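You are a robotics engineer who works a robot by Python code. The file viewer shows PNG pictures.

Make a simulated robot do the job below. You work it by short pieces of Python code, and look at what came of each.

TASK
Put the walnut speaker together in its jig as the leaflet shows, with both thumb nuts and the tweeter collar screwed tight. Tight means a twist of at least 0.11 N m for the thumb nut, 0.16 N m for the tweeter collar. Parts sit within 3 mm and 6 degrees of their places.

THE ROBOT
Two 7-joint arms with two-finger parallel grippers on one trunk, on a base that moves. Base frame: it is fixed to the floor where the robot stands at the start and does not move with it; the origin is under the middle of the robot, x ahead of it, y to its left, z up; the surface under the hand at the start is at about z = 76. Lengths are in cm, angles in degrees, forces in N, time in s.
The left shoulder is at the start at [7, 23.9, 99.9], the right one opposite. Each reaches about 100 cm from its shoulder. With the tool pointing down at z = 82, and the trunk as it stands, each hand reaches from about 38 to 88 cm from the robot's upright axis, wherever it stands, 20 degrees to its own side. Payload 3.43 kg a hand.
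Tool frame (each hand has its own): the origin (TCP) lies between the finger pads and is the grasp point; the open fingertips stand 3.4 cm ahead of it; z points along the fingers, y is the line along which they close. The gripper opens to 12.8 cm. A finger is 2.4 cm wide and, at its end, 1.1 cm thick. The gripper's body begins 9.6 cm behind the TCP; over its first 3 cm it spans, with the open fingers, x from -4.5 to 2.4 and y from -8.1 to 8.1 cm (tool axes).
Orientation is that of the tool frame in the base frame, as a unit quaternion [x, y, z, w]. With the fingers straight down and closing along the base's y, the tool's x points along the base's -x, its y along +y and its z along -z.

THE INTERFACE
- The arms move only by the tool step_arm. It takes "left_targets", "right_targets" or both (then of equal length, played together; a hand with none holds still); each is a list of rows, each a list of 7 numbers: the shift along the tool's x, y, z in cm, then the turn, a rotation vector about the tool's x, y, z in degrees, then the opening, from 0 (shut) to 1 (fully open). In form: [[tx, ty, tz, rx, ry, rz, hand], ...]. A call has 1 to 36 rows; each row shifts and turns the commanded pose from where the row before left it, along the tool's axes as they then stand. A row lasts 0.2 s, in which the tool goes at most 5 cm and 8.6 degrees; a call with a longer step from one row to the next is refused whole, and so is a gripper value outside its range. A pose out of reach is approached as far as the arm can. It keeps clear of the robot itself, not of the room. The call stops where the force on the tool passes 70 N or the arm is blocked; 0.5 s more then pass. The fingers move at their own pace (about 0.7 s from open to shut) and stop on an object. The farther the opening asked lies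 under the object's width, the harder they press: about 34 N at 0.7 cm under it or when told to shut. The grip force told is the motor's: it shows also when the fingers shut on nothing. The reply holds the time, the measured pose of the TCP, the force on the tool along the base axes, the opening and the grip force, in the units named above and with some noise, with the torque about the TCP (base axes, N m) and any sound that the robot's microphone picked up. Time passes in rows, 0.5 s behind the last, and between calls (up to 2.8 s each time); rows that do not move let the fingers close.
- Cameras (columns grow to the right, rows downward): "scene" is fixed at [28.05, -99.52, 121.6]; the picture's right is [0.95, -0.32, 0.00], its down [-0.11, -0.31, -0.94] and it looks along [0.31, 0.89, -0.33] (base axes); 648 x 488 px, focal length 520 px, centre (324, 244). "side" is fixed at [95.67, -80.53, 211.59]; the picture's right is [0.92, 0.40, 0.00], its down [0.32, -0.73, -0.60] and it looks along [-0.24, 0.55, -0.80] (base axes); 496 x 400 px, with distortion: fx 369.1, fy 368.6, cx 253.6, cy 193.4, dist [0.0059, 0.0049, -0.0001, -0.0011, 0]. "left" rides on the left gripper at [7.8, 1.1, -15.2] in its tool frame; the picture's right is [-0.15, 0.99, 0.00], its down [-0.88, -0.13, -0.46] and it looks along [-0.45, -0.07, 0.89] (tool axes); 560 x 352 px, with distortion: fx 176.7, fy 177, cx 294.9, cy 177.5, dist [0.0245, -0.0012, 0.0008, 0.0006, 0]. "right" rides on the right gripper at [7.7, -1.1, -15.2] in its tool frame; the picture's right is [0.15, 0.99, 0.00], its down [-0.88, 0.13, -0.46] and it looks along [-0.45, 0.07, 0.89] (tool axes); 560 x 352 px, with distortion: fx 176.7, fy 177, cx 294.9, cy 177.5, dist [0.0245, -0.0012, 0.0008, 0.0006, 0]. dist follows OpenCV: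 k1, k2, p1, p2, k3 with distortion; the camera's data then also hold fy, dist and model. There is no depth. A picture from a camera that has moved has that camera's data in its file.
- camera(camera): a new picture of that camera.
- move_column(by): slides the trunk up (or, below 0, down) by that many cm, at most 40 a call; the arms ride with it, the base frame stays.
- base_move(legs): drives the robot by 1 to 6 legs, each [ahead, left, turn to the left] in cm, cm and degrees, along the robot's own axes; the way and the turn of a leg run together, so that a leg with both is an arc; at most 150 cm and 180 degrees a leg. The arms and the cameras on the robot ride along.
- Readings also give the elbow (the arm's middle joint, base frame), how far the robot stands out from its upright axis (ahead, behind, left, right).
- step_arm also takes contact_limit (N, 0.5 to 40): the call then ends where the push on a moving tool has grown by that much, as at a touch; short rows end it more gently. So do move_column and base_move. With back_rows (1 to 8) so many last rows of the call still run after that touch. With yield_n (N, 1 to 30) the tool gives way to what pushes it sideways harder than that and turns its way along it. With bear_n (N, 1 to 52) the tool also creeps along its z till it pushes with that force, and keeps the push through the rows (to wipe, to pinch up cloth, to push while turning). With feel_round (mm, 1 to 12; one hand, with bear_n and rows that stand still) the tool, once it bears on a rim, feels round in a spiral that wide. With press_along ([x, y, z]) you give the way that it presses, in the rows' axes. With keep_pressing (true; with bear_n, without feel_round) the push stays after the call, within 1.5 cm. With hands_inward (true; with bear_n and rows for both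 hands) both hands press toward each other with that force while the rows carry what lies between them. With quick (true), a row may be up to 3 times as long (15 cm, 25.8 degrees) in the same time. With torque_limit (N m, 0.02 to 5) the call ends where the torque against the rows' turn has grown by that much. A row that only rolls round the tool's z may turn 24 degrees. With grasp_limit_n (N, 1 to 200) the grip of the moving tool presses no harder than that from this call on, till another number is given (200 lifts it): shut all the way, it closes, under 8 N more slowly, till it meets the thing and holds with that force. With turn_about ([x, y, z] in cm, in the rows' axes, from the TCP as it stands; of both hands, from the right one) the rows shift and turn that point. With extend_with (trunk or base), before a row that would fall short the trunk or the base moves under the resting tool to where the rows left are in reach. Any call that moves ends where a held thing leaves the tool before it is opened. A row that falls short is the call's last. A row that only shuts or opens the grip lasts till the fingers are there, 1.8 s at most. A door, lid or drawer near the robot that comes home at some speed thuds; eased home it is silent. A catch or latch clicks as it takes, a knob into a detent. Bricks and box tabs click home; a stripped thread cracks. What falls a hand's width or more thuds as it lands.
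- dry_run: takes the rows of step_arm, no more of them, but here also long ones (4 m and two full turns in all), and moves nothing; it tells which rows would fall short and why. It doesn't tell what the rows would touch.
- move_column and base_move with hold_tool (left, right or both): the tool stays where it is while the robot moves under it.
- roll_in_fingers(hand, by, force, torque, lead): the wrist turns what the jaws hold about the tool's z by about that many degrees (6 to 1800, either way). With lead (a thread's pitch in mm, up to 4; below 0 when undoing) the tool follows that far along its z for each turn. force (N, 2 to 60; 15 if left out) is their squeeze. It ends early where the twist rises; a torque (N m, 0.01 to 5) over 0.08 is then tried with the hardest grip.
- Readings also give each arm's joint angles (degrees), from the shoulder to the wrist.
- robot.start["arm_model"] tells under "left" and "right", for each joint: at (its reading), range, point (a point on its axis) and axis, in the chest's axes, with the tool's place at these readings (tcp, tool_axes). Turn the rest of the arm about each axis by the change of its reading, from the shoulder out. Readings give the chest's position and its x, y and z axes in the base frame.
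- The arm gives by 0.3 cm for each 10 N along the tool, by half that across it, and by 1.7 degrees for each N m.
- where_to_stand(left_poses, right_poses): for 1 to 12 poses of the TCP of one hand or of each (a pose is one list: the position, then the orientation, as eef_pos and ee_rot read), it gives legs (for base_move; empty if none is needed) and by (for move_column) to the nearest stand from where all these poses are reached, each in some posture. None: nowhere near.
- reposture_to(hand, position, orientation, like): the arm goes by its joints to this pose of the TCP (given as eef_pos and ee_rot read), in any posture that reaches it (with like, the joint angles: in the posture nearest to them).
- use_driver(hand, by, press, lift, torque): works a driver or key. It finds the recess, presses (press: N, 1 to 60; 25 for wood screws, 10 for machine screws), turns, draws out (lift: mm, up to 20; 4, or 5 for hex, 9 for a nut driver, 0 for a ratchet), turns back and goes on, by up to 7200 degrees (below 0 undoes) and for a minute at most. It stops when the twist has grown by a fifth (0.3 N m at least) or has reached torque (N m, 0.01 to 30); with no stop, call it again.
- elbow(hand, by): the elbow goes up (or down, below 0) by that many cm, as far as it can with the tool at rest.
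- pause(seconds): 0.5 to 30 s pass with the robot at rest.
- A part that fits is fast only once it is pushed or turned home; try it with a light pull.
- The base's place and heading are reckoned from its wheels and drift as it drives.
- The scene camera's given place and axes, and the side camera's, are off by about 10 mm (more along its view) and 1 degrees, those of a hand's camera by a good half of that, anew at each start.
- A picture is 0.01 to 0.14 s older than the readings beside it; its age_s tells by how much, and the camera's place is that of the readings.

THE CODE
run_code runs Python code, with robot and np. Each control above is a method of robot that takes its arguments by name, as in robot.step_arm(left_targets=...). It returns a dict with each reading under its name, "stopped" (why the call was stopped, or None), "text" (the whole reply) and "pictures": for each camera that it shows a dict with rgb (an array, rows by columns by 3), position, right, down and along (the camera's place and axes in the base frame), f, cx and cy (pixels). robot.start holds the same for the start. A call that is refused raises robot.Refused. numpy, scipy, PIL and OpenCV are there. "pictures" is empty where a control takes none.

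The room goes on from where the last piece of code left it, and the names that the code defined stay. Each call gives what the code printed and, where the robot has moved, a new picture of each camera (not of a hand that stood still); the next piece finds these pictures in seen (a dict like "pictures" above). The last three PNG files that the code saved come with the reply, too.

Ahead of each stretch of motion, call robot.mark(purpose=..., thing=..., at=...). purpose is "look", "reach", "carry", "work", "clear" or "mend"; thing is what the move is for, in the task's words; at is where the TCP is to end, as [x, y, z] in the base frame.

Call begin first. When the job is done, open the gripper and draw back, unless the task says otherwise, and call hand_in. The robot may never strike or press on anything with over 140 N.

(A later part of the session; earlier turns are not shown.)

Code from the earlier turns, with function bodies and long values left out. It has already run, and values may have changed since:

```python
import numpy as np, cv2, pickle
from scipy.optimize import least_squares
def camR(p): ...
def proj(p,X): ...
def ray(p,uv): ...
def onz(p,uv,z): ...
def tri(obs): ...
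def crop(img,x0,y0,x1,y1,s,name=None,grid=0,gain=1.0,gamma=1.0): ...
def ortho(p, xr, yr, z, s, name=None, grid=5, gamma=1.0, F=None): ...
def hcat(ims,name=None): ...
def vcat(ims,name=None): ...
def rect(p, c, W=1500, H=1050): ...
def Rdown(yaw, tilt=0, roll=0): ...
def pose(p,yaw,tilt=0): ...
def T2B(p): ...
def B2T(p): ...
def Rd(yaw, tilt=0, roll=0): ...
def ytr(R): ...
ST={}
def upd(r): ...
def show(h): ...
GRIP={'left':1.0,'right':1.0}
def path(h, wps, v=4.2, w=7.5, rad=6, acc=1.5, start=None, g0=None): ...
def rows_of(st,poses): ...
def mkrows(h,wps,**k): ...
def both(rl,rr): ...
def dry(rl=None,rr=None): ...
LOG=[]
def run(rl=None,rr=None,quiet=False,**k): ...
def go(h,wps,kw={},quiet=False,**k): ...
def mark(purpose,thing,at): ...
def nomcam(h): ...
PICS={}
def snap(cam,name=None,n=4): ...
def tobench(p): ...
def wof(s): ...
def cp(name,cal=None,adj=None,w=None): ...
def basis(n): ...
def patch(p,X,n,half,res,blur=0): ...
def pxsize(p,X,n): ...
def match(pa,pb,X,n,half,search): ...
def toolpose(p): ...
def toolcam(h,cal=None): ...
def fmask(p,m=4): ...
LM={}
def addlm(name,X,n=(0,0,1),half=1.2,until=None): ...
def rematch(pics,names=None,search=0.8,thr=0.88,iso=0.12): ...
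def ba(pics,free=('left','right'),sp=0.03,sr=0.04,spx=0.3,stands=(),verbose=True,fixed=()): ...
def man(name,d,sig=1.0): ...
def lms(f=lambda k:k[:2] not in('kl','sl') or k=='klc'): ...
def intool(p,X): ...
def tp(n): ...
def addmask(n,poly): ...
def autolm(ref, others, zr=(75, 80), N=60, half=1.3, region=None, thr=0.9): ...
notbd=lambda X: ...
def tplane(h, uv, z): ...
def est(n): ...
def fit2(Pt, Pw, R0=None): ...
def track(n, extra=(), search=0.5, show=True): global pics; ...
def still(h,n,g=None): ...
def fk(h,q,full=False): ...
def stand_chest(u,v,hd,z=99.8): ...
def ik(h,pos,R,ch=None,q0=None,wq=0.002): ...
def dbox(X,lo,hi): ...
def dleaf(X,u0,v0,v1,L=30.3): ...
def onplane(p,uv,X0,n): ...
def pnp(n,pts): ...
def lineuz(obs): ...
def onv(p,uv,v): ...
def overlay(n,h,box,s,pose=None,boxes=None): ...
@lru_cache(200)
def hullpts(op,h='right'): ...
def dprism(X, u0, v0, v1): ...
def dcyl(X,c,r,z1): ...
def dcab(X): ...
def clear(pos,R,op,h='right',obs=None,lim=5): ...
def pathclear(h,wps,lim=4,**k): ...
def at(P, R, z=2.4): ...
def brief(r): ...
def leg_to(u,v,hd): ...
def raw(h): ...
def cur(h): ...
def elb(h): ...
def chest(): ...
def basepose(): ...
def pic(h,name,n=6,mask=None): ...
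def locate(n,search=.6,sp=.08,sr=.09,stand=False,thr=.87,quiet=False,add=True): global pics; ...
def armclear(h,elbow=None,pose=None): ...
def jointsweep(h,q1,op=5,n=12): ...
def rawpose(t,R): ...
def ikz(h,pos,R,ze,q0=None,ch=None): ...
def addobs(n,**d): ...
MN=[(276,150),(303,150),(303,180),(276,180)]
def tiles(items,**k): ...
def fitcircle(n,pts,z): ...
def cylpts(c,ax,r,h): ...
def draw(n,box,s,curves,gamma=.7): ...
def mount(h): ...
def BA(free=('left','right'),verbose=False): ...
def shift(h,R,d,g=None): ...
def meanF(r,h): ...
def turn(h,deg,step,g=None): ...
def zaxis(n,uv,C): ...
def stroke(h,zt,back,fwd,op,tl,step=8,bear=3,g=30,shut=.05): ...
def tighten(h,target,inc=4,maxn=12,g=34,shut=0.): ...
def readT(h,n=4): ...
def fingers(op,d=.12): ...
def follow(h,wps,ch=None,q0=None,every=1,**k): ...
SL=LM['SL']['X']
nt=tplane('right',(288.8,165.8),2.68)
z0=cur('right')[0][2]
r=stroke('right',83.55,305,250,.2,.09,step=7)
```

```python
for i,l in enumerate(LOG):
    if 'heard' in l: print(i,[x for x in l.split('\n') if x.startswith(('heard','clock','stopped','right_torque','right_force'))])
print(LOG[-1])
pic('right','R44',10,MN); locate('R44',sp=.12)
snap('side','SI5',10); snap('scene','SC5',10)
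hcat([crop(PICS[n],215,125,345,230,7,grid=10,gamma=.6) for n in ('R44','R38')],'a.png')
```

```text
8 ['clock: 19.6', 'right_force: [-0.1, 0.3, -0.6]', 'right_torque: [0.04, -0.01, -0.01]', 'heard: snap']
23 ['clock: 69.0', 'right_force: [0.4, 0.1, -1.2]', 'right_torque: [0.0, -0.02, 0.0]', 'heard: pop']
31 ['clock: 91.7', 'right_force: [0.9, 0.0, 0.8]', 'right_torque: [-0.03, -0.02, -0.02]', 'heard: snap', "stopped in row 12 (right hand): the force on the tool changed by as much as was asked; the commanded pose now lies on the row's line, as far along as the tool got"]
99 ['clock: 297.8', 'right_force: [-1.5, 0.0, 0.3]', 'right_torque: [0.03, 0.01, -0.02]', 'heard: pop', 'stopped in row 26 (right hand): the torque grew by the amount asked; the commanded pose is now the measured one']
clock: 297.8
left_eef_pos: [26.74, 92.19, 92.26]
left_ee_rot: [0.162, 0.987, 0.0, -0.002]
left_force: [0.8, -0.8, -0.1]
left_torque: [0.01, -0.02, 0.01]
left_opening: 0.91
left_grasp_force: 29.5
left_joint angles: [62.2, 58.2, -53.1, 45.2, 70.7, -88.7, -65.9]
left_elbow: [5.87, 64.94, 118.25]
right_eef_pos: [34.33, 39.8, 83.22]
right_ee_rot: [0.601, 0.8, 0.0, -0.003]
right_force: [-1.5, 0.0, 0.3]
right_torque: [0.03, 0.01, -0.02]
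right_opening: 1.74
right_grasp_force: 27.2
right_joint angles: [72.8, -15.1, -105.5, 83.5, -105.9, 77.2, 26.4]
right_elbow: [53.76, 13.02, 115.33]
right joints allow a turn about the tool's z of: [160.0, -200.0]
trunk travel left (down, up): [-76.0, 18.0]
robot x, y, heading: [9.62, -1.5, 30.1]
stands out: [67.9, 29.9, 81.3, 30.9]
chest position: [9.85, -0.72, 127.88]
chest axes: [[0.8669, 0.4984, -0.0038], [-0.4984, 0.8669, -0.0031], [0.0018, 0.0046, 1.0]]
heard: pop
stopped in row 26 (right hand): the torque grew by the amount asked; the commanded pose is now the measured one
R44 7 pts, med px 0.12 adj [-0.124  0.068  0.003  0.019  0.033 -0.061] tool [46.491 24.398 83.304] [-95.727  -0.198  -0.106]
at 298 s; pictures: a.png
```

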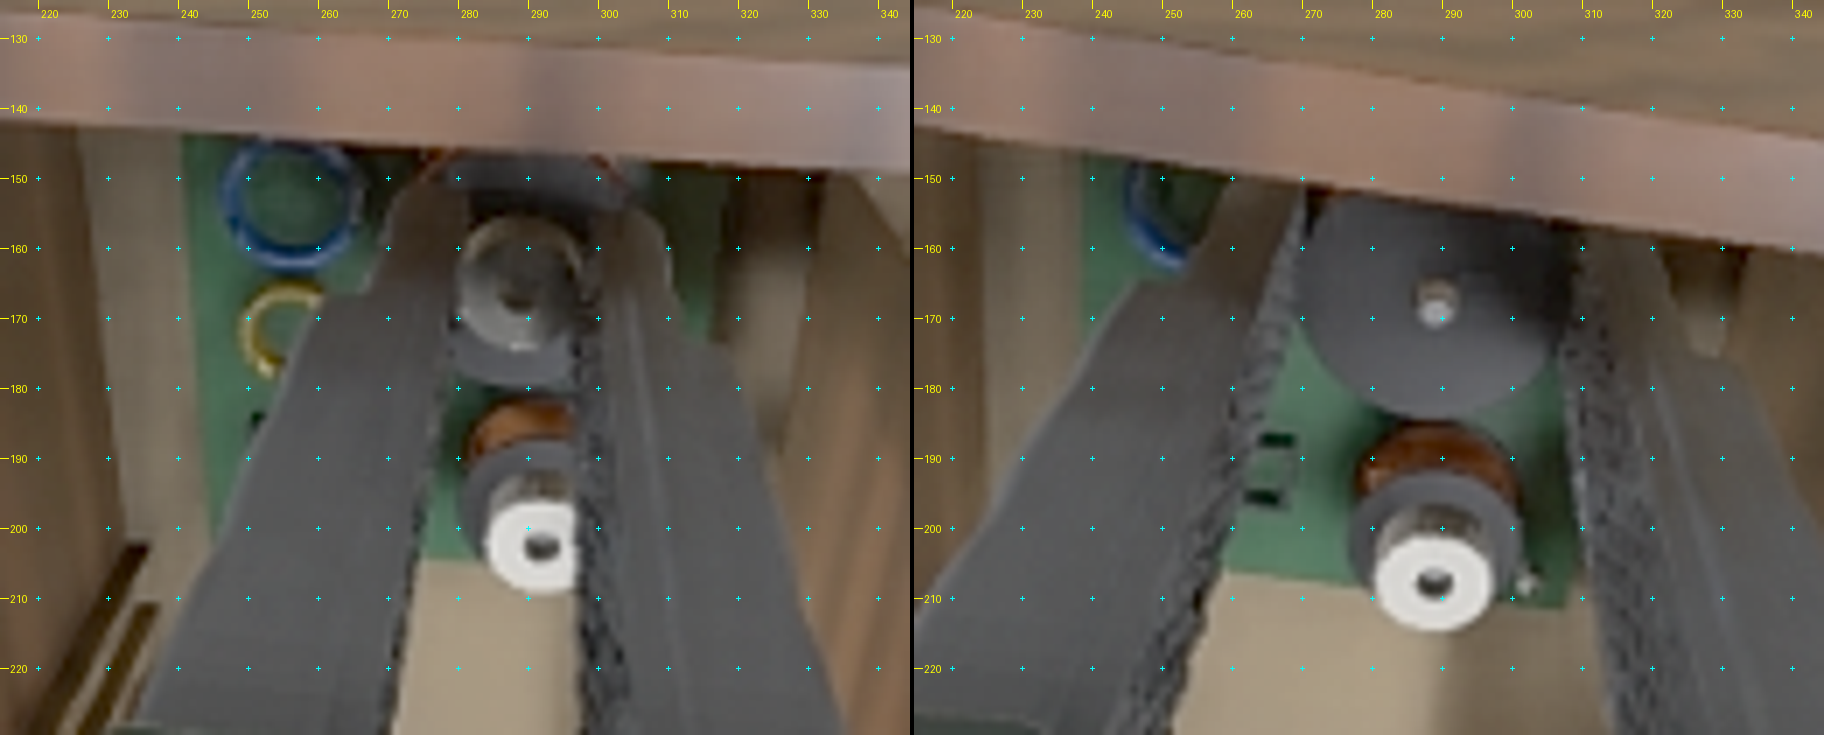

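```python
def lg(i):
    d=dict(x.split(': ',1) for x in LOG[i].split('\n') if ': ' in x)
    s='%d t=%s '%(i,d.get('clock'))
    for h in('left','right'):
        s+='| %s %s o=%s F=%s Tz=%s '%(h[0],B2T(eval(d[h+'_eef_pos'])).round(1),d[h+'_opening'],d[h+'_force'],eval(d[h+'_torque'])[2])
    print(s,d.get('heard',''),'STOP' if any(k.startswith('stopped') for k in d) else '')
for i in list(range(4,40)): lg(i)
print()
for i in range(88,100): lg(i)
```

```text
4 t=13.6 | l [48.  22.  92.3] o=5.1 F=[0.9, 0.3, -0.5] Tz=-0.02 | r [ 64.6 -15.9 112.2] o=12.79 F=[0.0, 0.1, 0.3] Tz=0.01   
5 t=15.3 | l [47.1 22.2 82.8] o=5.1 F=[0.3, 0.7, -0.8] Tz=0.0 | r [ 64.7 -16.  112.3] o=12.79 F=[-0.5, -0.3, 0.8] Tz=0.03   
6 t=16.6 | l [46.9 21.9 82. ] o=5.1 F=[0.8, 0.5, 0.2] Tz=-0.01 | r [ 64.7 -15.9 112.3] o=12.79 F=[0.6, -0.7, 0.5] Tz=0.01   STOP
7 t=18.1 | l [47.  22.2 81.9] o=5.1 F=[1.4, 0.1, -0.5] Tz=0.05 | r [ 64.7 -16.  112.3] o=12.79 F=[-0.2, 0.4, 0.1] Tz=0.04   STOP
8 t=19.6 | l [47.  22.2 81.3] o=5.1 F=[1.3, 3.9, 9.9] Tz=0.05 | r [ 64.7 -15.9 112.3] o=12.79 F=[-0.1, 0.3, -0.6] Tz=-0.01  snap 
9 t=22.2 | l [47.1 23.9 96.7] o=5.42 F=[0.3, -0.1, 0.2] Tz=-0.01 | r [ 64.7 -15.9 112.3] o=12.79 F=[-0.6, -0.4, 0.6] Tz=0.0   
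10 t=24.9 | l [47.1 23.9 96.7] o=5.42 F=[0.3, -0.2, -0.5] Tz=0.02 | r [ 64.5 -16.1 112.2] o=12.79 F=[0.5, 0.1, -1.4] Tz=-0.03   
11 t=29.5 | l [48.4 53.7 96.8] o=5.42 F=[-1.1, 0.2, -0.1] Tz=0.06 | r [ 64.5 -15.8 112.2] o=12.79 F=[0.3, -0.5, 1.1] Tz=0.02   
12 t=33.7 | l [66.2 79.  97. ] o=5.42 F=[0.0, 1.3, -0.9] Tz=0.02 | r [ 64.7 -15.6 112.2] o=12.79 F=[0.0, 0.9, 0.0] Tz=0.01   
13 t=36.8 | l [79.1 81.1 85.5] o=4.89 F=[-0.6, 0.3, 0.8] Tz=-0.01 | r [ 85.6 -22.  107.1] o=6.61 F=[-0.7, -0.8, 0.3] Tz=0.02   
14 t=38.5 | l [79.  81.2 85.5] o=4.89 F=[0.0, 0.3, -0.6] Tz=-0.01 | r [ 85.5 -22.  107.2] o=6.61 F=[0.9, -0.4, -0.6] Tz=0.01   
15 t=41.5 | l [80.4 79.5 79.6] o=4.42 F=[0.6, 2.2, 9.2] Tz=0.01 | r [ 86.9 -21.2  90.1] o=6.24 F=[0.4, -0.4, 1.0] Tz=0.01   
16 t=42.6 | l [80.2 79.3 79.8] o=2.82 F=[0.8, 0.2, 0.2] Tz=-0.01 | r [ 86.9 -21.1  90.1] o=6.24 F=[0.4, -0.2, -0.3] Tz=0.03   
17 t=47.3 | l [80.4 79.4 79.7] o=2.85 F=[-0.4, -0.7, 0.6] Tz=0.0 | r [ 86.7 -21.3  80. ] o=6.05 F=[0.0, -0.4, 0.8] Tz=0.02   
18 t=49.0 | l [80.4 79.4 79.7] o=2.85 F=[-0.1, -0.6, 0.0] Tz=0.02 | r [ 86.7 -21.3  79.6] o=4.16 F=[0.3, 0.3, 0.5] Tz=0.0   
19 t=55.1 | l [68.1 77.1 97.2] o=2.85 F=[0.8, 0.4, -1.2] Tz=0.0 | r [ 62.2  -9.7 109.4] o=4.16 F=[-0.2, -0.4, -1.5] Tz=0.01   
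20 t=59.5 | l [54.4 64.7 97.1] o=2.85 F=[0.2, 0.0, 0.3] Tz=0.02 | r [ 62.1  -9.6 109.3] o=4.16 F=[0.1, 0.1, -0.5] Tz=0.03   
21 t=63.3 | l [47.4 20.2 86.5] o=2.85 F=[0.5, 0.2, -0.7] Tz=0.0 | r [ 62.1  -9.7 109.5] o=4.16 F=[0.0, 0.5, -1.9] Tz=-0.05   
22 t=66.5 | l [47.  20.3 81.6] o=2.85 F=[1.1, -0.4, 1.5] Tz=0.01 | r [ 62.1  -9.7 109.5] o=4.16 F=[0.4, -0.4, -1.6] Tz=0.0   
23 t=69.0 | l [47.1 22.6 93.7] o=3.55 F=[-0.7, -0.2, 0.0] Tz=-0.04 | r [ 62.1  -9.7 109.5] o=4.16 F=[0.4, 0.1, -1.2] Tz=0.0  pop 
24 t=73.7 | l [58.7 75.8 86.2] o=2.66 F=[-0.1, 1.3, -0.1] Tz=-0.01 | r [46.5 22.7 87.8] o=4.16 F=[-0.7, -0.1, -1.5] Tz=0.0   
25 t=77.3 | l [58.7 75.7 86.2] o=2.66 F=[0.1, 0.1, 0.0] Tz=0.02 | r [46.2 24.  82.2] o=4.16 F=[-0.8, 0.5, -1.6] Tz=0.0   
26 t=79.0 | l [58.7 75.8 86.2] o=2.66 F=[0.9, -0.7, -0.2] Tz=0.0 | r [46.3 22.3 93.5] o=4.55 F=[0.0, -0.4, 0.1] Tz=-0.01   
27 t=82.1 | l [58.9 75.7 80.3] o=2.28 F=[1.1, -0.7, -0.6] Tz=-0.02 | r [44.3 -7.5 84.8] o=3.64 F=[0.2, -0.4, -0.7] Tz=0.05   
28 t=82.9 | l [58.9 75.8 80.3] o=0.91 F=[-0.3, 0.5, 1.0] Tz=0.01 | r [44.3 -7.5 84.8] o=3.64 F=[-0.5, -0.9, -0.1] Tz=-0.05   
29 t=85.2 | l [58.8 75.8 80.4] o=0.91 F=[0.3, -0.5, 0.8] Tz=-0.02 | r [44.2 -7.4 79.5] o=1.71 F=[-1.4, -0.3, 0.1] Tz=0.0   
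30 t=88.7 | l [58.8 75.8 80.4] o=0.91 F=[-0.5, 1.0, -0.2] Tz=0.02 | r [47.2 18.8 86.4] o=1.71 F=[-0.4, -0.8, 0.6] Tz=0.0   
31 t=91.7 | l [58.9 75.8 80.3] o=0.91 F=[0.0, 1.0, 0.7] Tz=0.03 | r [46.8 19.6 83.7] o=1.71 F=[0.9, 0.0, 0.8] Tz=-0.02  snap STOP
32 t=128.5 | l [58.8 75.8 80.4] o=0.91 F=[0.0, 0.3, 0.0] Tz=0.0 | r [46.9 19.8 84.6] o=0.0 F=[-0.2, 0.1, -1.2] Tz=-0.02   STOP
33 t=131.3 | l [58.8 75.8 80.4] o=0.91 F=[0.5, 0.3, -1.0] Tz=0.01 | r [47.4 20.  87.4] o=0.0 F=[-0.7, 0.5, -0.3] Tz=-0.02   
34 t=137.0 | l [58.9 75.7 80.6] o=0.91 F=[-0.6, 0.3, -0.9] Tz=0.03 | r [ 55.8 -38.7  84.7] o=3.61 F=[0.7, 0.8, -0.4] Tz=-0.02   
35 t=139.4 | l [58.9 75.7 80.6] o=0.91 F=[-0.2, -0.3, 0.1] Tz=-0.01 | r [ 56.  -38.1  79.6] o=1.81 F=[0.6, 0.7, -0.4] Tz=0.01   
36 t=144.7 | l [58.8 75.7 80.3] o=0.91 F=[-0.9, 0.6, 0.7] Tz=-0.01 | r [47.  20.6 86.4] o=1.81 F=[0.3, -1.0, 0.3] Tz=0.01   
37 t=147.6 | l [58.8 75.7 80.3] o=0.91 F=[-0.1, 0.8, 0.3] Tz=0.01 | r [47.1 20.  83.8] o=1.81 F=[0.1, -0.6, 0.1] Tz=0.0   STOP
38 t=148.4 | l [58.8 75.7 80.3] o=0.91 F=[0.0, 0.7, 0.3] Tz=0.02 | r [47.  19.8 84.1] o=1.81 F=[0.1, 0.9, 0.4] Tz=-0.01   
39 t=149.4 | l [58.8 75.7 80.3] o=0.91 F=[1.2, -1.5, -0.2] Tz=0.05 | r [46.9 19.9 83.6] o=1.81 F=[-0.8, 1.0, 0.8] Tz=-0.01   

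88 t=255.4 | l [58.9 75.8 92.3] o=0.91 F=[-1.3, 0.3, -0.1] Tz=-0.01 | r [46.4 24.1 83.9] o=1.75 F=[-0.6, 1.2, 4.4] Tz=-0.03   
89 t=260.6 | l [58.9 75.8 92.2] o=0.91 F=[0.5, 0.3, 0.2] Tz=-0.04 | r [46.5 24.2 83.5] o=1.65 F=[-1.5, 1.9, 4.7] Tz=0.02   
90 t=261.7 | l [58.9 75.8 92.2] o=0.91 F=[0.8, -0.6, -0.1] Tz=0.01 | r [46.5 24.2 83.5] o=1.65 F=[-1.6, 3.6, -4.2] Tz=-0.02   
91 t=266.4 | l [58.9 75.8 92.2] o=0.91 F=[-0.2, -0.2, -0.6] Tz=0.02 | r [46.5 24.1 83.8] o=2.59 F=[0.0, 0.0, 0.6] Tz=-0.02   
92 t=267.6 | l [58.9 75.8 92.2] o=0.91 F=[0.1, -0.7, 0.0] Tz=0.0 | r [46.4 24.2 83.6] o=1.76 F=[-1.6, -0.4, 3.1] Tz=0.0   
93 t=273.4 | l [58.9 75.8 92.2] o=0.91 F=[-0.3, -0.8, 0.1] Tz=0.01 | r [46.5 24.3 83.4] o=1.71 F=[-2.5, 2.2, 2.5] Tz=0.01   
94 t=277.5 | l [58.9 75.8 92.2] o=0.91 F=[-1.0, -1.0, 0.0] Tz=-0.01 | r [46.5 24.1 83.4] o=2.56 F=[0.1, 0.6, -0.2] Tz=-0.01   
95 t=278.8 | l [58.9 75.8 92.2] o=0.91 F=[-0.4, 0.0, -0.4] Tz=0.0 | r [46.5 24.1 83.5] o=1.74 F=[-0.7, -1.2, -0.9] Tz=0.05   
96 t=286.1 | l [58.9 75.8 92.2] o=0.91 F=[0.1, 0.4, 0.3] Tz=-0.01 | r [46.5 24.2 83.4] o=1.71 F=[-0.3, 1.4, 1.8] Tz=0.03   
97 t=290.0 | l [58.9 75.8 92.2] o=0.91 F=[0.5, -0.5, -0.4] Tz=0.03 | r [46.5 24.  83.3] o=2.57 F=[-0.7, 0.5, 0.2] Tz=-0.02   
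98 t=291.8 | l [58.9 75.8 92.2] o=0.91 F=[0.0, 0.3, -0.7] Tz=0.0 | r [46.6 24.1 83.4] o=1.75 F=[-2.3, 0.4, -4.7] Tz=0.01   
99 t=297.8 | l [58.9 75.8 92.3] o=0.91 F=[0.8, -0.8, -0.1] Tz=0.01 | r [46.6 24.3 83.2] o=1.74 F=[-1.5, 0.0, 0.3] Tz=-0.02  pop STOP
at 298 s; pictures: none, as the robot has not moved
```

```python
c=cp('R44')
NT=np.array([46.87,19.82,80.9])
tiles([('R44',proj(c,LM[k]['X'])) for k in ['ringB','ringY','boxFL','boxFLi','boxNL','boxNLi']]+[('R44',proj(c,NT)),('R38',proj(cp('R38'),NT)),('R36',proj(cp('R36'),NT)),('R44',proj(c,[46.34,24.41,80.9]))],s=12,r=12,per=5,name='a.png')
print([ (k,LM[k]['X'].round(1)) for k in LM if 'R44' in LM[k]['obs']])
for i in range(39,70): lg(i)
```

```text
[('cu1', array([56.3, 36.2, 76.7])), ('jigs', array([45.1, 30.3, 77.6])), ('klc', array([68.2, 32.9, 77.1])), ('a260L3', array([37.8, 29.6, 77.6])), ('a295L10', array([64.6, 24.9, 76.9])), ('a316L12', array([46.2, 31.5, 76.3])), ('a318R2', array([76.6, 18.6, 79.3]))]
39 t=149.4 | l [58.8 75.7 80.3] o=0.91 F=[1.2, -1.5, -0.2] Tz=0.05 | r [46.9 19.9 83.6] o=1.81 F=[-0.8, 1.0, 0.8] Tz=-0.01   
40 t=150.6 | l [58.8 75.7 80.3] o=0.91 F=[0.2, -0.2, -0.5] Tz=-0.01 | r [46.9 19.9 83.6] o=1.81 F=[0.1, 0.0, 2.5] Tz=-0.01   
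41 t=154.3 | l [58.8 75.7 80.3] o=0.91 F=[-0.9, 0.4, -0.7] Tz=0.0 | r [47.  19.6 83.4] o=1.78 F=[-0.6, 1.6, 2.2] Tz=0.03   
42 t=157.9 | l [58.8 75.7 80.3] o=0.91 F=[-1.0, -0.4, -0.2] Tz=0.03 | r [46.9 19.9 83.3] o=1.77 F=[-0.1, -0.6, 3.3] Tz=0.01   
43 t=158.8 | l [58.8 75.7 80.3] o=0.91 F=[1.4, 0.0, 0.7] Tz=-0.01 | r [46.9 19.9 83.3] o=1.77 F=[1.1, 3.3, -0.2] Tz=0.01   
44 t=159.7 | l [58.8 75.7 80.3] o=0.91 F=[-0.7, 0.3, 0.7] Tz=-0.04 | r [46.9 19.9 83.3] o=1.77 F=[0.8, 3.6, -4.5] Tz=0.0   
45 t=164.3 | l [58.8 75.7 80.3] o=0.91 F=[0.9, 0.2, 0.1] Tz=0.02 | r [46.9 19.7 83.9] o=2.57 F=[0.1, 0.1, -0.3] Tz=0.0   
46 t=165.3 | l [58.8 75.7 80.3] o=0.91 F=[-0.5, 0.8, -0.2] Tz=0.01 | r [46.9 19.7 83.9] o=1.77 F=[-1.1, -1.6, -0.4] Tz=-0.02   
47 t=172.9 | l [58.8 75.7 80.3] o=0.91 F=[-0.6, 0.3, -0.6] Tz=0.0 | r [46.9 19.6 83.7] o=1.68 F=[0.3, -1.8, 3.0] Tz=0.04   
48 t=176.7 | l [58.8 75.7 80.3] o=0.91 F=[-0.4, -0.7, 0.2] Tz=0.02 | r [46.9 19.6 83.7] o=2.58 F=[-0.3, -0.1, 0.2] Tz=-0.02   
49 t=178.2 | l [58.8 75.7 80.3] o=0.91 F=[0.1, -0.4, -0.2] Tz=0.02 | r [46.9 19.6 83.7] o=1.67 F=[-1.0, -1.6, -0.3] Tz=0.03   
50 t=185.9 | l [58.8 75.7 80.3] o=0.91 F=[-0.1, 0.4, 0.0] Tz=-0.02 | r [47.1 19.7 83.6] o=1.67 F=[1.1, -1.0, 3.8] Tz=0.02   
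51 t=189.6 | l [58.8 75.7 80.3] o=0.91 F=[0.8, 0.1, 0.1] Tz=-0.01 | r [46.9 19.6 83.6] o=2.57 F=[0.5, -1.2, 0.1] Tz=-0.03   
52 t=190.9 | l [58.8 75.7 80.3] o=0.91 F=[0.3, 0.1, 0.1] Tz=-0.01 | r [47.  19.7 83.4] o=1.8 F=[0.1, 2.6, -0.2] Tz=0.02   
53 t=196.1 | l [58.8 75.7 80.3] o=0.91 F=[0.5, 0.1, 0.6] Tz=-0.01 | r [47.  19.7 83.4] o=1.7 F=[0.2, 0.5, 0.3] Tz=-0.07   STOP
54 t=196.7 | l [58.8 75.7 80.3] o=0.91 F=[0.4, -0.2, -0.2] Tz=0.02 | r [47.  19.7 83.4] o=1.66 F=[0.1, -1.2, 0.2] Tz=0.06   
55 t=197.7 | l [58.8 75.7 80.3] o=0.91 F=[0.2, -0.2, 0.7] Tz=-0.02 | r [47.  19.7 83.4] o=1.66 F=[0.5, -1.6, -0.2] Tz=0.1   
56 t=198.6 | l [58.8 75.7 80.3] o=0.91 F=[-0.3, -0.7, 1.1] Tz=-0.01 | r [47.  19.7 83.4] o=1.66 F=[0.8, -1.4, 1.2] Tz=0.04   
57 t=199.5 | l [58.8 75.7 80.3] o=0.91 F=[0.3, 0.9, -0.5] Tz=0.0 | r [47.  19.7 83.4] o=1.66 F=[1.1, 1.9, -0.2] Tz=0.09   
58 t=200.3 | l [58.8 75.7 80.3] o=0.91 F=[0.5, -1.0, 0.4] Tz=-0.01 | r [47.  19.7 83.4] o=1.66 F=[-0.1, 4.0, -0.6] Tz=0.14   
59 t=201.4 | l [58.8 75.7 80.3] o=0.91 F=[-0.2, 0.3, 1.2] Tz=0.0 | r [47.  19.7 83.4] o=1.66 F=[-0.4, 0.3, 1.1] Tz=0.13   
60 t=202.6 | l [58.8 75.7 80.3] o=0.91 F=[-0.1, 0.4, 0.5] Tz=0.0 | r [47.  19.7 83.4] o=1.66 F=[0.3, -2.1, -0.1] Tz=0.13   
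61 t=203.4 | l [58.8 75.7 80.3] o=0.91 F=[-0.4, -0.4, 0.7] Tz=-0.05 | r [47.  19.7 83.4] o=1.66 F=[-2.2, -0.6, -0.4] Tz=0.13   
62 t=204.4 | l [58.8 75.7 80.3] o=0.91 F=[0.6, 0.2, 0.1] Tz=0.01 | r [47.  19.7 83.4] o=1.66 F=[0.2, -1.2, -0.5] Tz=0.13   
63 t=205.3 | l [58.8 75.7 80.3] o=0.91 F=[0.1, -0.3, 0.8] Tz=0.02 | r [47.  19.7 83.4] o=1.66 F=[0.8, 2.0, -0.7] Tz=0.17   
64 t=207.1 | l [58.8 75.7 80.3] o=0.91 F=[0.1, 0.1, -0.2] Tz=-0.02 | r [47.  19.7 83.4] o=1.66 F=[1.1, 2.4, -0.4] Tz=0.16   
65 t=212.0 | l [58.8 75.7 80.3] o=0.91 F=[0.1, -0.4, 0.0] Tz=-0.03 | r [46.6 24.2 82.1] o=4.95 F=[0.6, 0.3, -0.2] Tz=0.01   
66 t=212.7 | l [58.8 75.7 80.3] o=0.91 F=[0.1, 0.4, -0.1] Tz=-0.03 | r [46.4 24.4 82. ] o=4.18 F=[-0.9, 0.7, 0.0] Tz=0.0   
67 t=214.8 | l [58.8 75.7 80.3] o=0.91 F=[-0.1, -0.3, -0.6] Tz=-0.03 | r [46.3 24.3 85.8] o=4.13 F=[0.1, -0.5, -0.9] Tz=0.0   
68 t=216.6 | l [58.8 75.7 80.3] o=0.91 F=[-0.7, -0.4, 0.1] Tz=-0.01 | r [45.4 12.1 82. ] o=4.13 F=[0.3, -0.5, -0.6] Tz=-0.01   
69 t=218.1 | l [58.8 75.7 80.3] o=0.91 F=[0.1, 0.5, -0.6] Tz=-0.02 | r [45.3 12.  81.1] o=4.13 F=[0.8, 0.6, -0.6] Tz=-0.01   STOP
at 298 s; pictures: a.png
```

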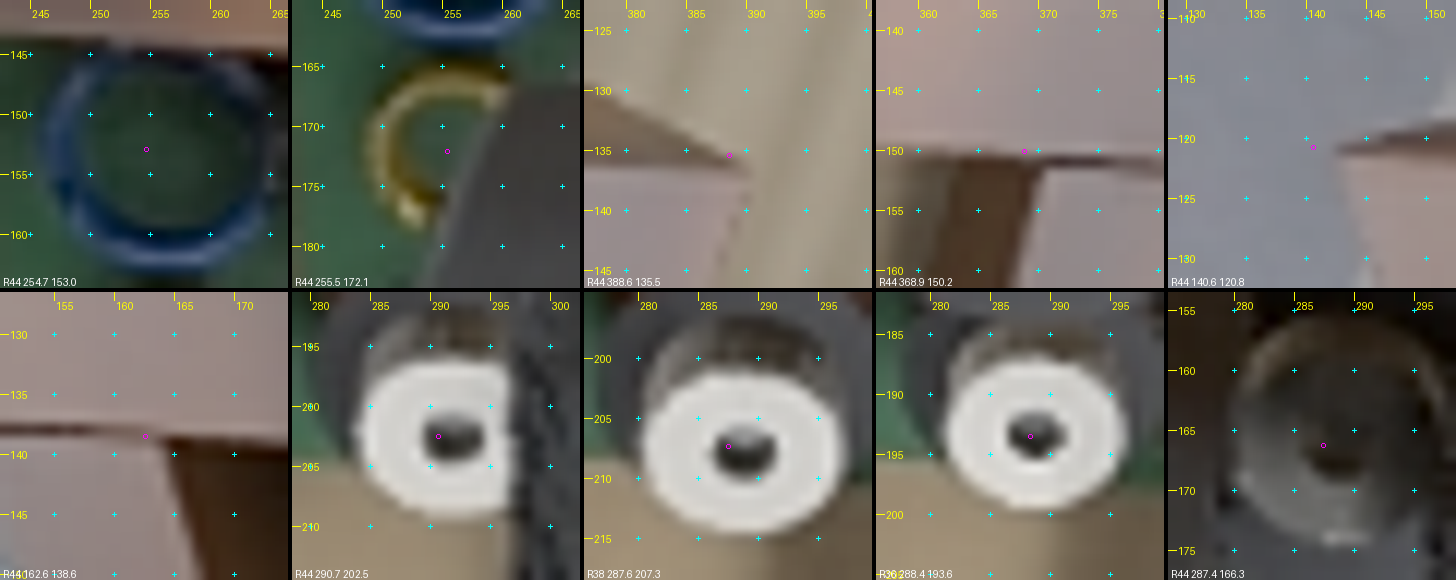

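```python
mark('mend','green board',(46.4,24.4,83.2))
r=run(rr=still('right',4),bear_n=10); print(meanF(r,'right'))
pic('right','R45',8,MN); locate('R45',sp=.12)
```

```text
>> None ["right joints allow a turn about the tool's z of: [160.0, -200.0]"]
right p [46.58 24.46 83.22] ytr [-95.55  -0.18  -0.14] open 1.74 gf 27.3 F [-1.2 -3.2 11. ] T [-0.04  0.06  0.01] q [72.7, -15.2, -105.6, 83.1, -105.8, 77.3, 26.0] elb [ 55.  -8. 115.]
[-1.02 -1.94  8.54]
R45 7 pts, med px 0.15 adj [-0.076  0.006 -0.037  0.009  0.021 -0.064] tool [46.491 24.411 83.32 ] [-95.491  -0.077  -0.109]
at 299 s; pictures: scene, side
```

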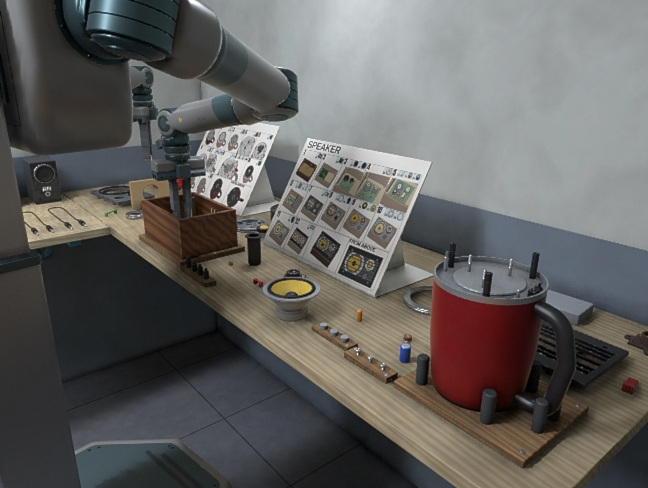

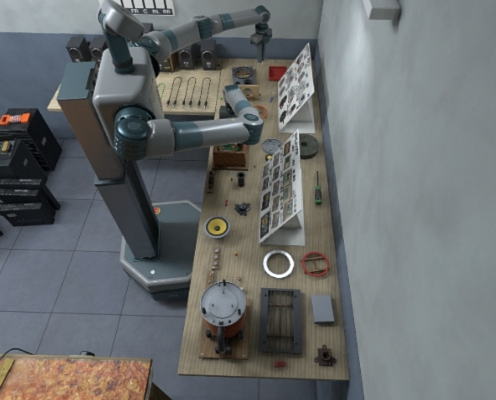

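```python
r=run(rr=[[0,0,-.23,0,0,0,GRIP['right']]]*2+still('right',4)); print('mean F',meanF(r,'right'))
pic('right','R46',8,MN); locate('R46',sp=.12)
```

```text
>> None ["right joints allow a turn about the tool's z of: [160.0, -200.0]"]
right p [46.58 24.47 83.22] ytr [-95.55  -0.18  -0.14] open 1.74 gf 27.4 F [-0.8 -0.7  0.6] T [-0.05 -0.01  0.  ] q [72.8, -15.1, -105.6, 83.4, -105.8, 77.3, 26.1] elb [ 55.  -8. 115.]
mean F [-1.04 -1.18  0.09]
R46 7 pts, med px 0.15 adj [-0.081  0.004 -0.038  0.009  0.022 -0.065] tool [46.49  24.415 83.321] [-95.463  -0.059  -0.118]
at 300 s; pictures: scene, side
```

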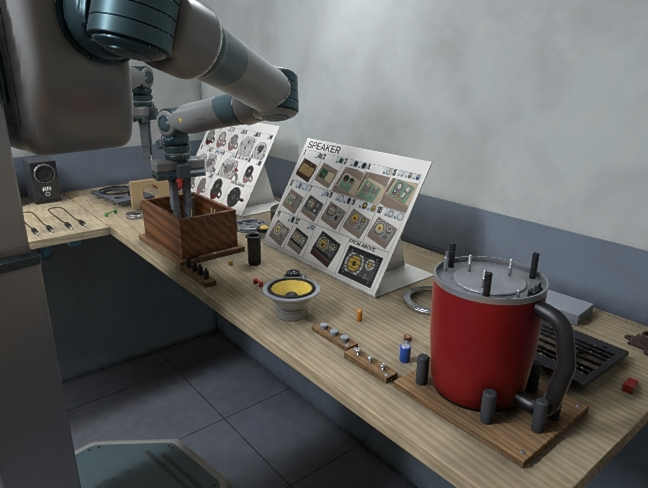

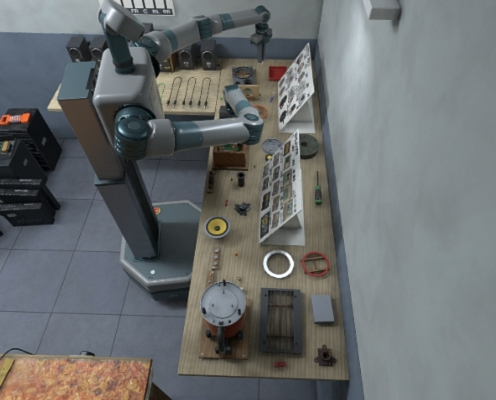

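```python
r=run(rr=[[0,0,-.13,0,0,0,GRIP['right']]]+still('right',4)); print('mean F',meanF(r,'right'))
pic('right','R47',8,MN); locate('R47',sp=.12)
```

```text
>> None ["right joints allow a turn about the tool's z of: [160.0, -200.0]"]
right p [46.57 24.41 83.38] ytr [-95.55  -0.53  -0.25] open 1.74 gf 26.7 F [-0.4 -0.1 -2.1] T [0.12 0.04 0.04] q [72.9, -14.9, -105.4, 83.8, -105.9, 77.2, 26.2] elb [ 55.  -8. 115.]
mean F [-0.81  0.31 -2.48]
R47 7 pts, med px 0.12 adj [-0.1    0.042 -0.044 -0.001  0.021 -0.043] tool [46.492 24.386 83.447] [-95.441  -0.336  -0.19 ]
at 301 s; pictures: scene, side
```

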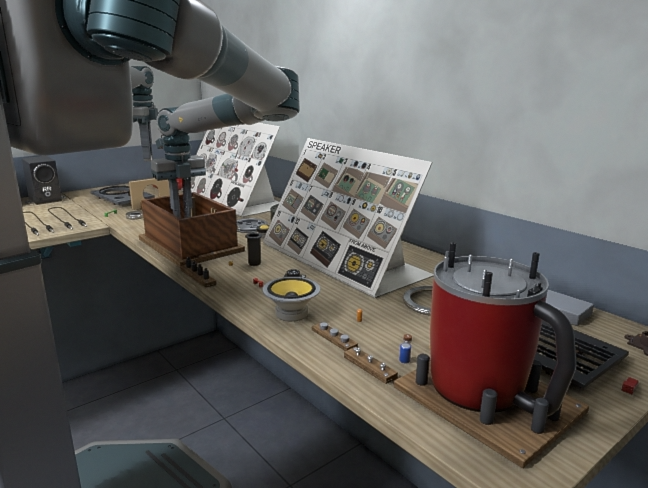

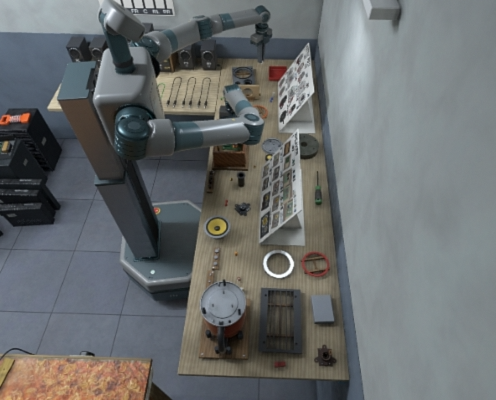

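```python
def flow(na,nb,uv,r=7):
    A=cv2.cvtColor(PICS[na]['rgb'],cv2.COLOR_RGB2GRAY).astype(np.float32); B=cv2.cvtColor(PICS[nb]['rgb'],cv2.COLOR_RGB2GRAY).astype(np.float32)
    A=cv2.GaussianBlur(A,(0,0),.7); B=cv2.GaussianBlur(B,(0,0),.7)
    g=np.mgrid[-r:r+1,-r:r+1].astype(np.float32); X=g[1]+np.float32(uv[0]); Y=g[0]+np.float32(uv[1])
    from scipy.ndimage import map_coordinates as mc
    a=mc(A,[Y,X],order=3)
    f=lambda x:(mc(B,[Y+x[1],X+x[0]],order=3)*x[2]+x[3]-a).ravel()
    return least_squares(f,[0,0,1,0]).x[:2]
for nm,uv,z,r_ in [('held nut',(288.5,166),80.9,5),('SR nut',(289,203),80.9,6),('blue ring',(254,155),78.5,8),('yellow ring',(251,168),78.5,4),('rim FLi',(370.5,151),87.1,7),('rim NLi',(164,139),87.1,7),('rim FL',(389,137),87.1,5),('rail foot',(232,207),77,7),('jig screw',(280,104),77.6,5),('copper',(396,42),76.7,8)]:
    X=onz(cp('R46'),uv,z); pred=proj(cp('R47'),X)-np.array(uv)
    print(nm,'seen',flow('R46','R47',uv,r_).round(2),'if static',pred.round(2), '| R44->46',flow('R44','R46',uv,r_).round(2),(proj(cp('R46'),onz(cp('R44'),uv,z))-uv).round(2))
```

```text
held nut seen [-0.01  0.01] if static [ 0.05 -0.61] | R44->46 [-0.  0.] [0.01 0.03]
SR nut seen [-0.01 -0.01] if static [ 0.02 -0.62] | R44->46 [-0.05 -0.01] [-0.17 -0.06]
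blue ring seen [ 0. -0.] if static [ 0.24 -0.42] | R44->46 [ 0. -0.] [ 0.05 -0.17]
yellow ring seen [-0.02  0.04] if static [ 0.23 -0.45] | R44->46 [-0.01 -0.15] [-0.  -0.2]
rim FLi seen [-0.55 -1.23] if static [-0.71 -1.35] | R44->46 [0.02 0.37] [0.03 0.73]
rim NLi seen [0. 0.] if static [ 1.33 -1.42] | R44->46 [ 0.12 -0.18] [ 0.36 -0.19]
rim FL seen [ 0.01 -0.85] if static [-0.93 -1.28] | R44->46 [0.07 0.62] [0.06 0.88]
rail foot seen [ 0.15 -0.56] if static [ 0.2  -0.37] | R44->46 [0. 0.] [-0.19 -0.38]
jig screw seen [0.01 0.  ] if static [ 0.15 -0.12] | R44->46 [0.04 0.21] [ 0.28 -0.01]
copper seen [-0.54  0.32] if static [-0.87  0.53] | R44->46 [0.37 0.63] [0.51 0.6 ]
at 301 s; pictures: none, as the robot has not moved
```

```python
def flow(na,nb,uv,r=7):
    A=cv2.cvtColor(PICS[na]['rgb'],cv2.COLOR_RGB2GRAY).astype(float); B=cv2.cvtColor(PICS[nb]['rgb'],cv2.COLOR_RGB2GRAY).astype(float)
    A=cv2.GaussianBlur(A,(0,0),.7); B=cv2.GaussianBlur(B,(0,0),.7)
    g=np.mgrid[-r:r+1,-r:r+1].astype(float); X=g[1]+uv[0]; Y=g[0]+uv[1]
    from scipy.ndimage import map_coordinates as mc
    a=mc(A,[Y,X],order=3)
    f=lambda x:(mc(B,[Y+x[1],X+x[0]],order=3)*x[2]+x[3]-a).ravel()
    return least_squares(f,[0.01,0.01,1,0]).x[:2]
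for nm,uv,z,r_ in [('held nut',(288.5,166),80.9,5),('SR nut',(289,203),80.9,6),('blue ring',(254,155),78.5,8),('yellow ring',(251,168),78.5,4),('rim FLi',(370.5,151),87.1,7),('rim NLi',(164,139),87.1,7),('rim FL',(389,137),87.1,5),('rail foot',(232,207),77,7),('jig screw',(280,104),77.6,5),('copper',(396,42),76.7,8),('disc',(437,157),77,8)]:
    X=onz(cp('R46'),uv,z); pred=proj(cp('R47'),X)-np.array(uv)
    print(nm,'seen',flow('R46','R47',uv,r_).round(2),'if static',pred.round(2), '| R44->46',flow('R44','R46',uv,r_).round(2),(proj(cp('R46'),onz(cp('R44'),uv,z))-uv).round(2))
```

```text
held nut seen [-0.02  0.03] if static [ 0.05 -0.61] | R44->46 [-0.06 -0.03] [0.01 0.03]
SR nut seen [-0.04 -0.01] if static [ 0.02 -0.62] | R44->46 [-0.2 -0. ] [-0.17 -0.06]
blue ring seen [-0.04  0.  ] if static [ 0.24 -0.42] | R44->46 [ 0.11 -0.03] [ 0.05 -0.17]
yellow ring seen [-0.08  0.06] if static [ 0.23 -0.45] | R44->46 [-0.14 -0.23] [-0.  -0.2]
rim FLi seen [-0.7 -1.3] if static [-0.71 -1.35] | R44->46 [0.13 0.7 ] [0.03 0.73]
rim NLi seen [ 1.29 -1.5 ] if static [ 1.33 -1.42] | R44->46 [ 0.14 -0.27] [ 0.36 -0.19]
rim FL seen [-0.5  -1.03] if static [-0.93 -1.28] | R44->46 [-0.01  0.62] [0.06 0.88]
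rail foot seen [ 0.15 -0.5 ] if static [ 0.2  -0.37] | R44->46 [-0.18 -0.06] [-0.19 -0.38]
jig screw seen [ 0.06 -0.  ] if static [ 0.15 -0.12] | R44->46 [0.35 0.16] [ 0.28 -0.01]
copper seen [-0.76  0.39] if static [-0.87  0.53] | R44->46 [0.49 0.63] [0.51 0.6 ]
disc seen [-0.67 -0.25] if static [-0.66 -0.24] | R44->46 [-0.34  0.7 ] [-0.3   0.63]
at 301 s; pictures: none, as the robot has not moved
```

```python
r=run(rr=still('right',6),bear_n=12); print('mean F',meanF(r,'right'))
pic('right','R48',8,MN); locate('R48',sp=.12)
```

```text
>> None ["right joints allow a turn about the tool's z of: [160.0, -200.0]"]
right p [46.54 24.53 83.28] ytr [-95.29  -0.28  -0.21] open 1.73 gf 26.4 F [-2.3 -2.6 11.7] T [-0.08  0.04  0.03] q [72.7, -15.1, -105.5, 83.1, -105.8, 77.2, 25.8] elb [ 55.  -8. 115.]
mean F [-1.78 -1.69 11.03]
R48 7 pts, med px 0.12 adj [ 0.035  0.111  0.029  0.025 -0.007 -0.036] tool [46.485 24.409 83.304] [-95.387  -0.166  -0.127]
at 303 s; pictures: scene, side
```

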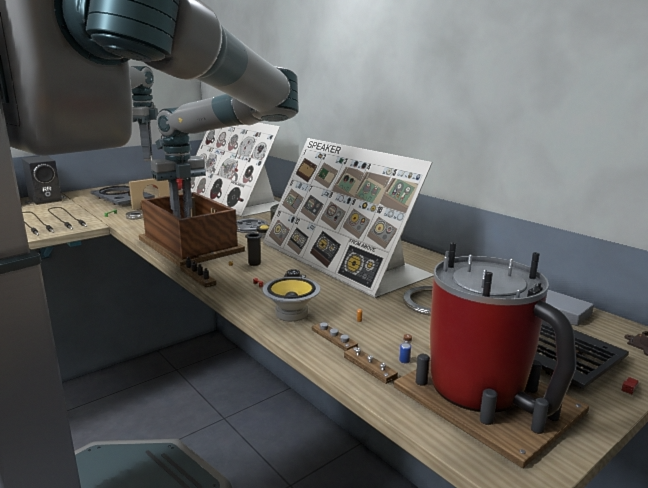

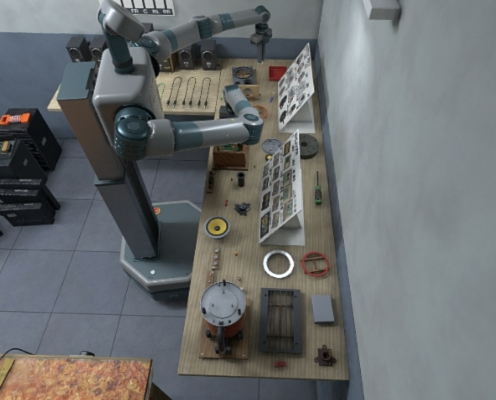

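```python
run(rr=[[0,0,-.45,0,0,0,GRIP['right']],[0,0,0,0,0,0,.2],[0,0,-.35,0,0,-20,.2],[0,0,0,0,0,-20,.2]]+still('right',2,.2))
pic('right','R49',8,MN); t,R=locate('R49',sp=.12)
crop(PICS['R49'],235,135,335,225,10,'a.png',grid=5,gamma=.6)
```

```text
Traceback (most recent call last):
  File "code128", line 1, in <module>
    run(rr=[[0,0,-.45,0,0,0,GRIP['right']],[0,0,0,0,0,0,.2],[0,0,-.35,0,0,-20,.2],[0,0,0,0,0,-20,.2]]+still('right',2,.2))
    ~~~^^^^^^^^^^^^^^^^^^^^^^^^^^^^^^^^^^^^^^^^^^^^^^^^^^^^^^^^^^^^^^^^^^^^^^^^^^^^^^^^^^^^^^^^^^^^^^^^^^^^^^^^^^^^^^^^^^^
Refused: row 3 steps farther than a row can; nothing moved
at 303 s; pictures: scene, side
```

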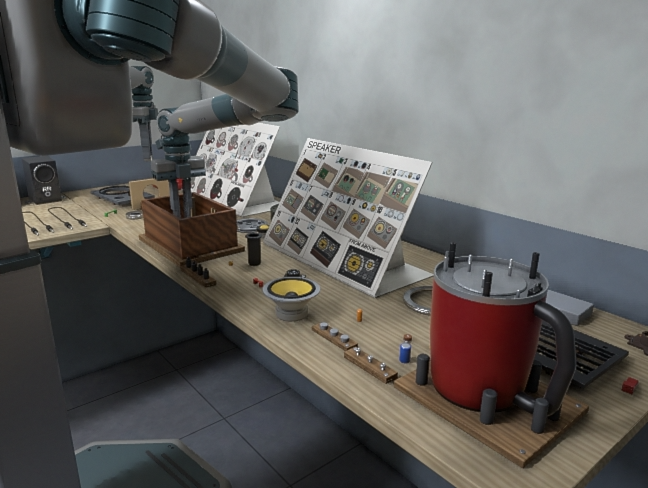

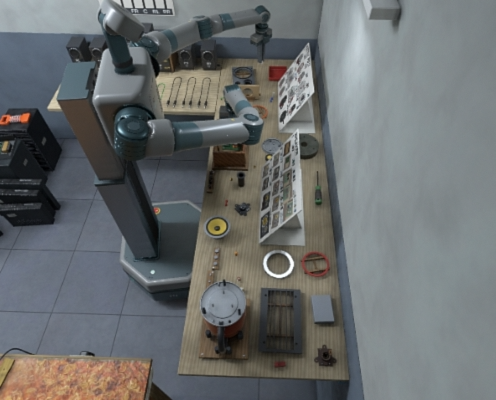

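```python
run(rr=[[0,0,-.45,0,0,0,GRIP['right']],[0,0,0,0,0,0,.2],[0,0,-.35,0,0,0,.2]]+still('right',2,.2))
pic('right','R49',8,MN); t,R=locate('R49',sp=.12)
crop(PICS['R49'],235,135,335,225,10,'a.png',grid=5,gamma=.6)
```

```text
>> None ["right joints allow a turn about the tool's z of: [160.0, -200.0]"]
right p [46.6  24.46 83.67] ytr [-95.29  -0.28  -0.21] open 2.56 gf 0.0 F [-1.2 -0.1 -0.4] T [-0.01  0.    0.04] q [73.0, -15.0, -105.3, 83.6, -105.6, 77.4, 26.1] elb [ 55.  -8. 116.]
R49 7 pts, med px 0.17 adj [ 0.001 -0.027 -0.105 -0.027 -0.002  0.001] tool [46.511 24.421 83.589] [-95.424  -0.166  -0.225]
at 305 s; pictures: scene, right, side, a.png
```

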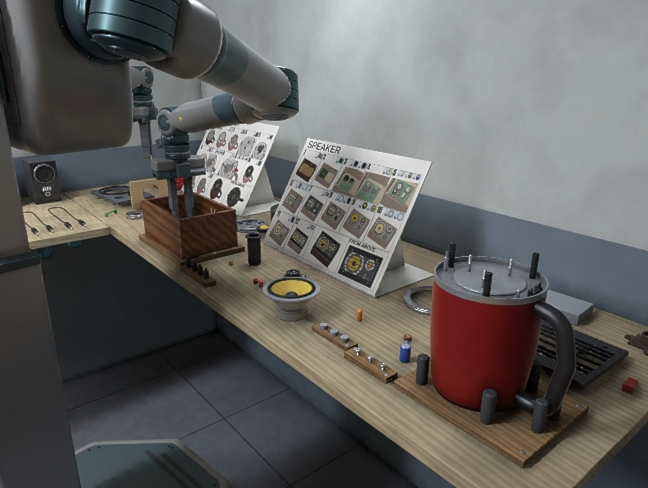

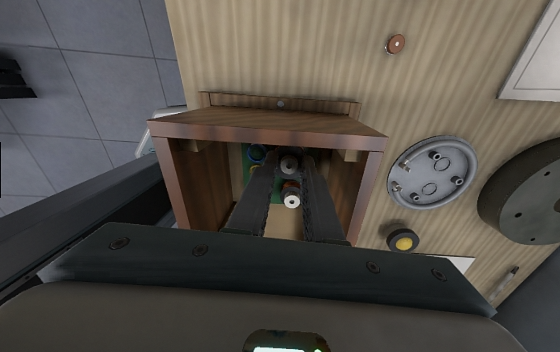

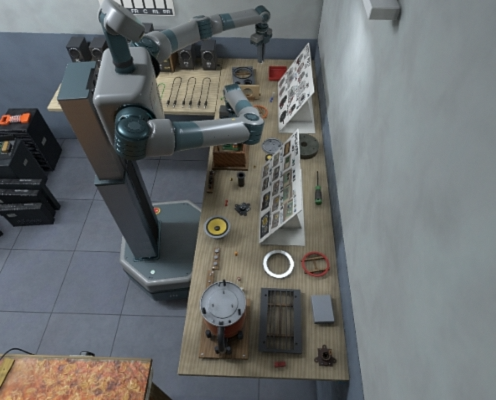

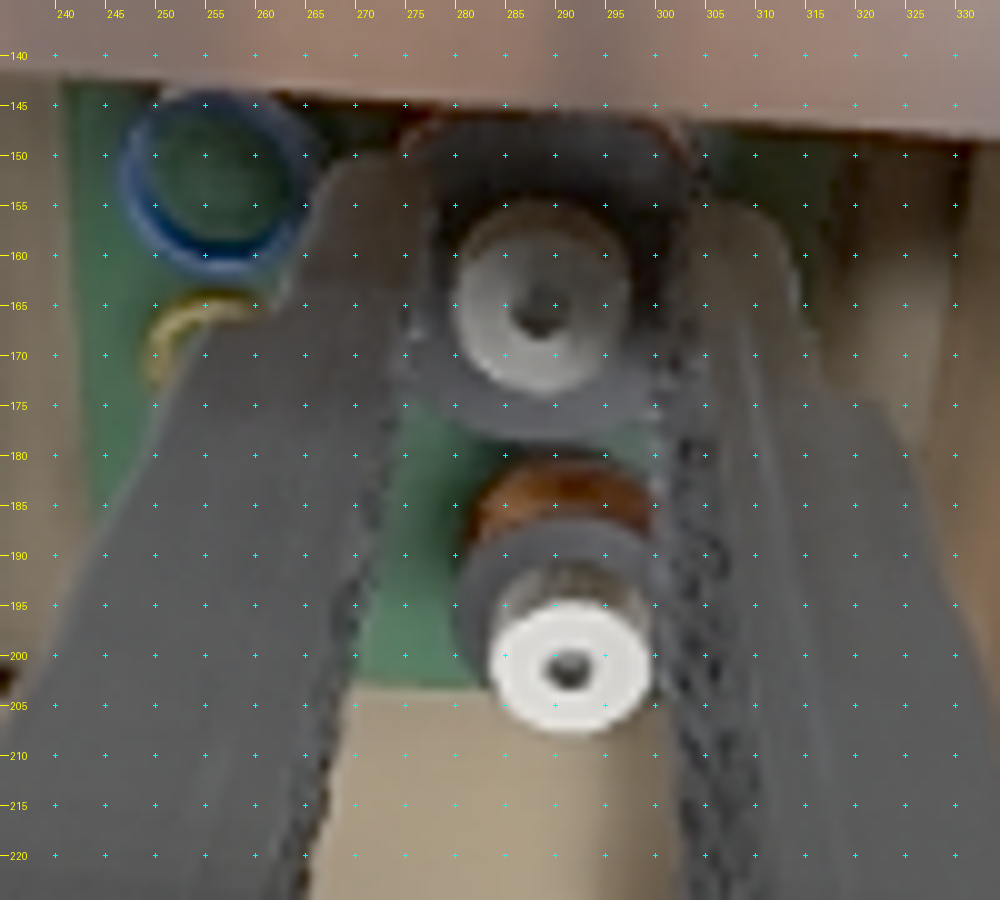

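```python
print(tplane('right',(288.3,165.3),83.59-80.9))
run(rr=[[0,0,0,0,0,0,0.0]]+still('right',1,0.),grasp_limit_n=34)
r=run(rr=still('right',5),bear_n=10); print('mean F',meanF(r,'right'))
```

```text
[-0.012 -0.062  2.69 ]
>> None ["right joints allow a turn about the tool's z of: [160.0, -200.0]", 'heard: snap']
right p [46.56 24.49 83.66] ytr [-95.39  -0.21  -0.3 ] open 1.74 gf 34.9 F [-1.7 -0.6  0. ] T [-0.03  0.06  0.02] q [72.9, -15.1, -105.3, 83.4, -105.5, 77.4, 25.9] elb [ 55.  -8. 116.]
>> None ["right joints allow a turn about the tool's z of: [160.0, -200.0]"]
right p [46.56 24.49 83.65] ytr [-95.29  -0.05  -0.32] open 1.73 gf 34.3 F [-2.7 -0.5 10.1] T [-0.11 -0.05  0.07] q [72.9, -15.2, -105.3, 83.2, -105.5, 77.5, 25.7] elb [ 55.  -8. 115.]
mean F [-2.67 -0.7   9.03]
at 307 s; pictures: scene, right, side
```

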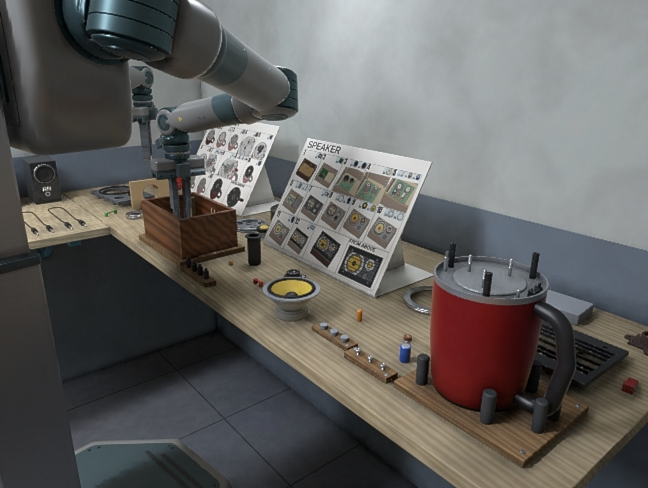

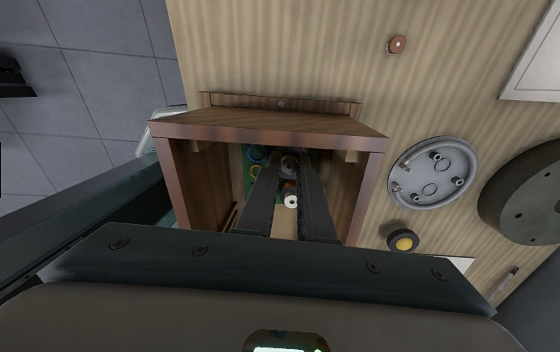

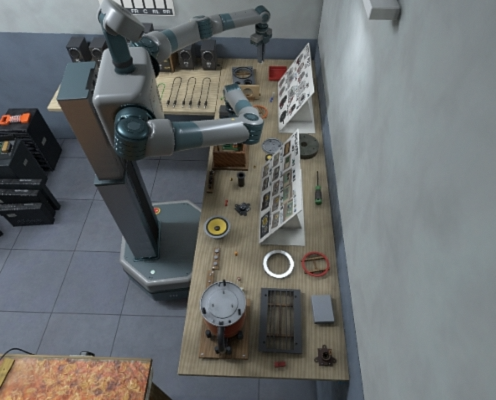

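```python
mark('work','thumb nut',(46.5,24.4,83.6))
def tstep(h,deg,step=1.5,dz=0.):
    rows=turn(h,deg,step); rows=[list(x) for x in rows]
    for x in rows: x[2]=dz/len(rows)
    r=run(**({'rl':rows} if h=='left' else {'rr':rows}),quiet=True)
    print(deg,'Tz',ST[h+'_torque'][2],'J7',ST[h+'_joint angles'][6],'F',B2T(ST[h+'_force']).round(1),'z',cur(h)[0][2].round(2),[l for l in r['text'].split('\n') if 'heard' in l]); return ST[h+'_torque'][2],r
T,r=tstep('right',10,1.7,-.17); Ts=[T]
for i in range(9):
    if 'heard' in r['text'] or r['stopped'] or (len(Ts)>1 and np.mean(Ts[-2:])>=.15) or T>=.19: break
    T,r=tstep('right',8 if T<.11 else 4,1.7); Ts.append(T)
```

```text
10 Tz 0.15 J7 35.3 F [-3.6 -0.4  3.3] z 83.65 []
4 Tz 0.18 J7 39.7 F [-0.9  0.6  4.2] z 83.65 []
at 309 s; pictures: scene, right, side
```

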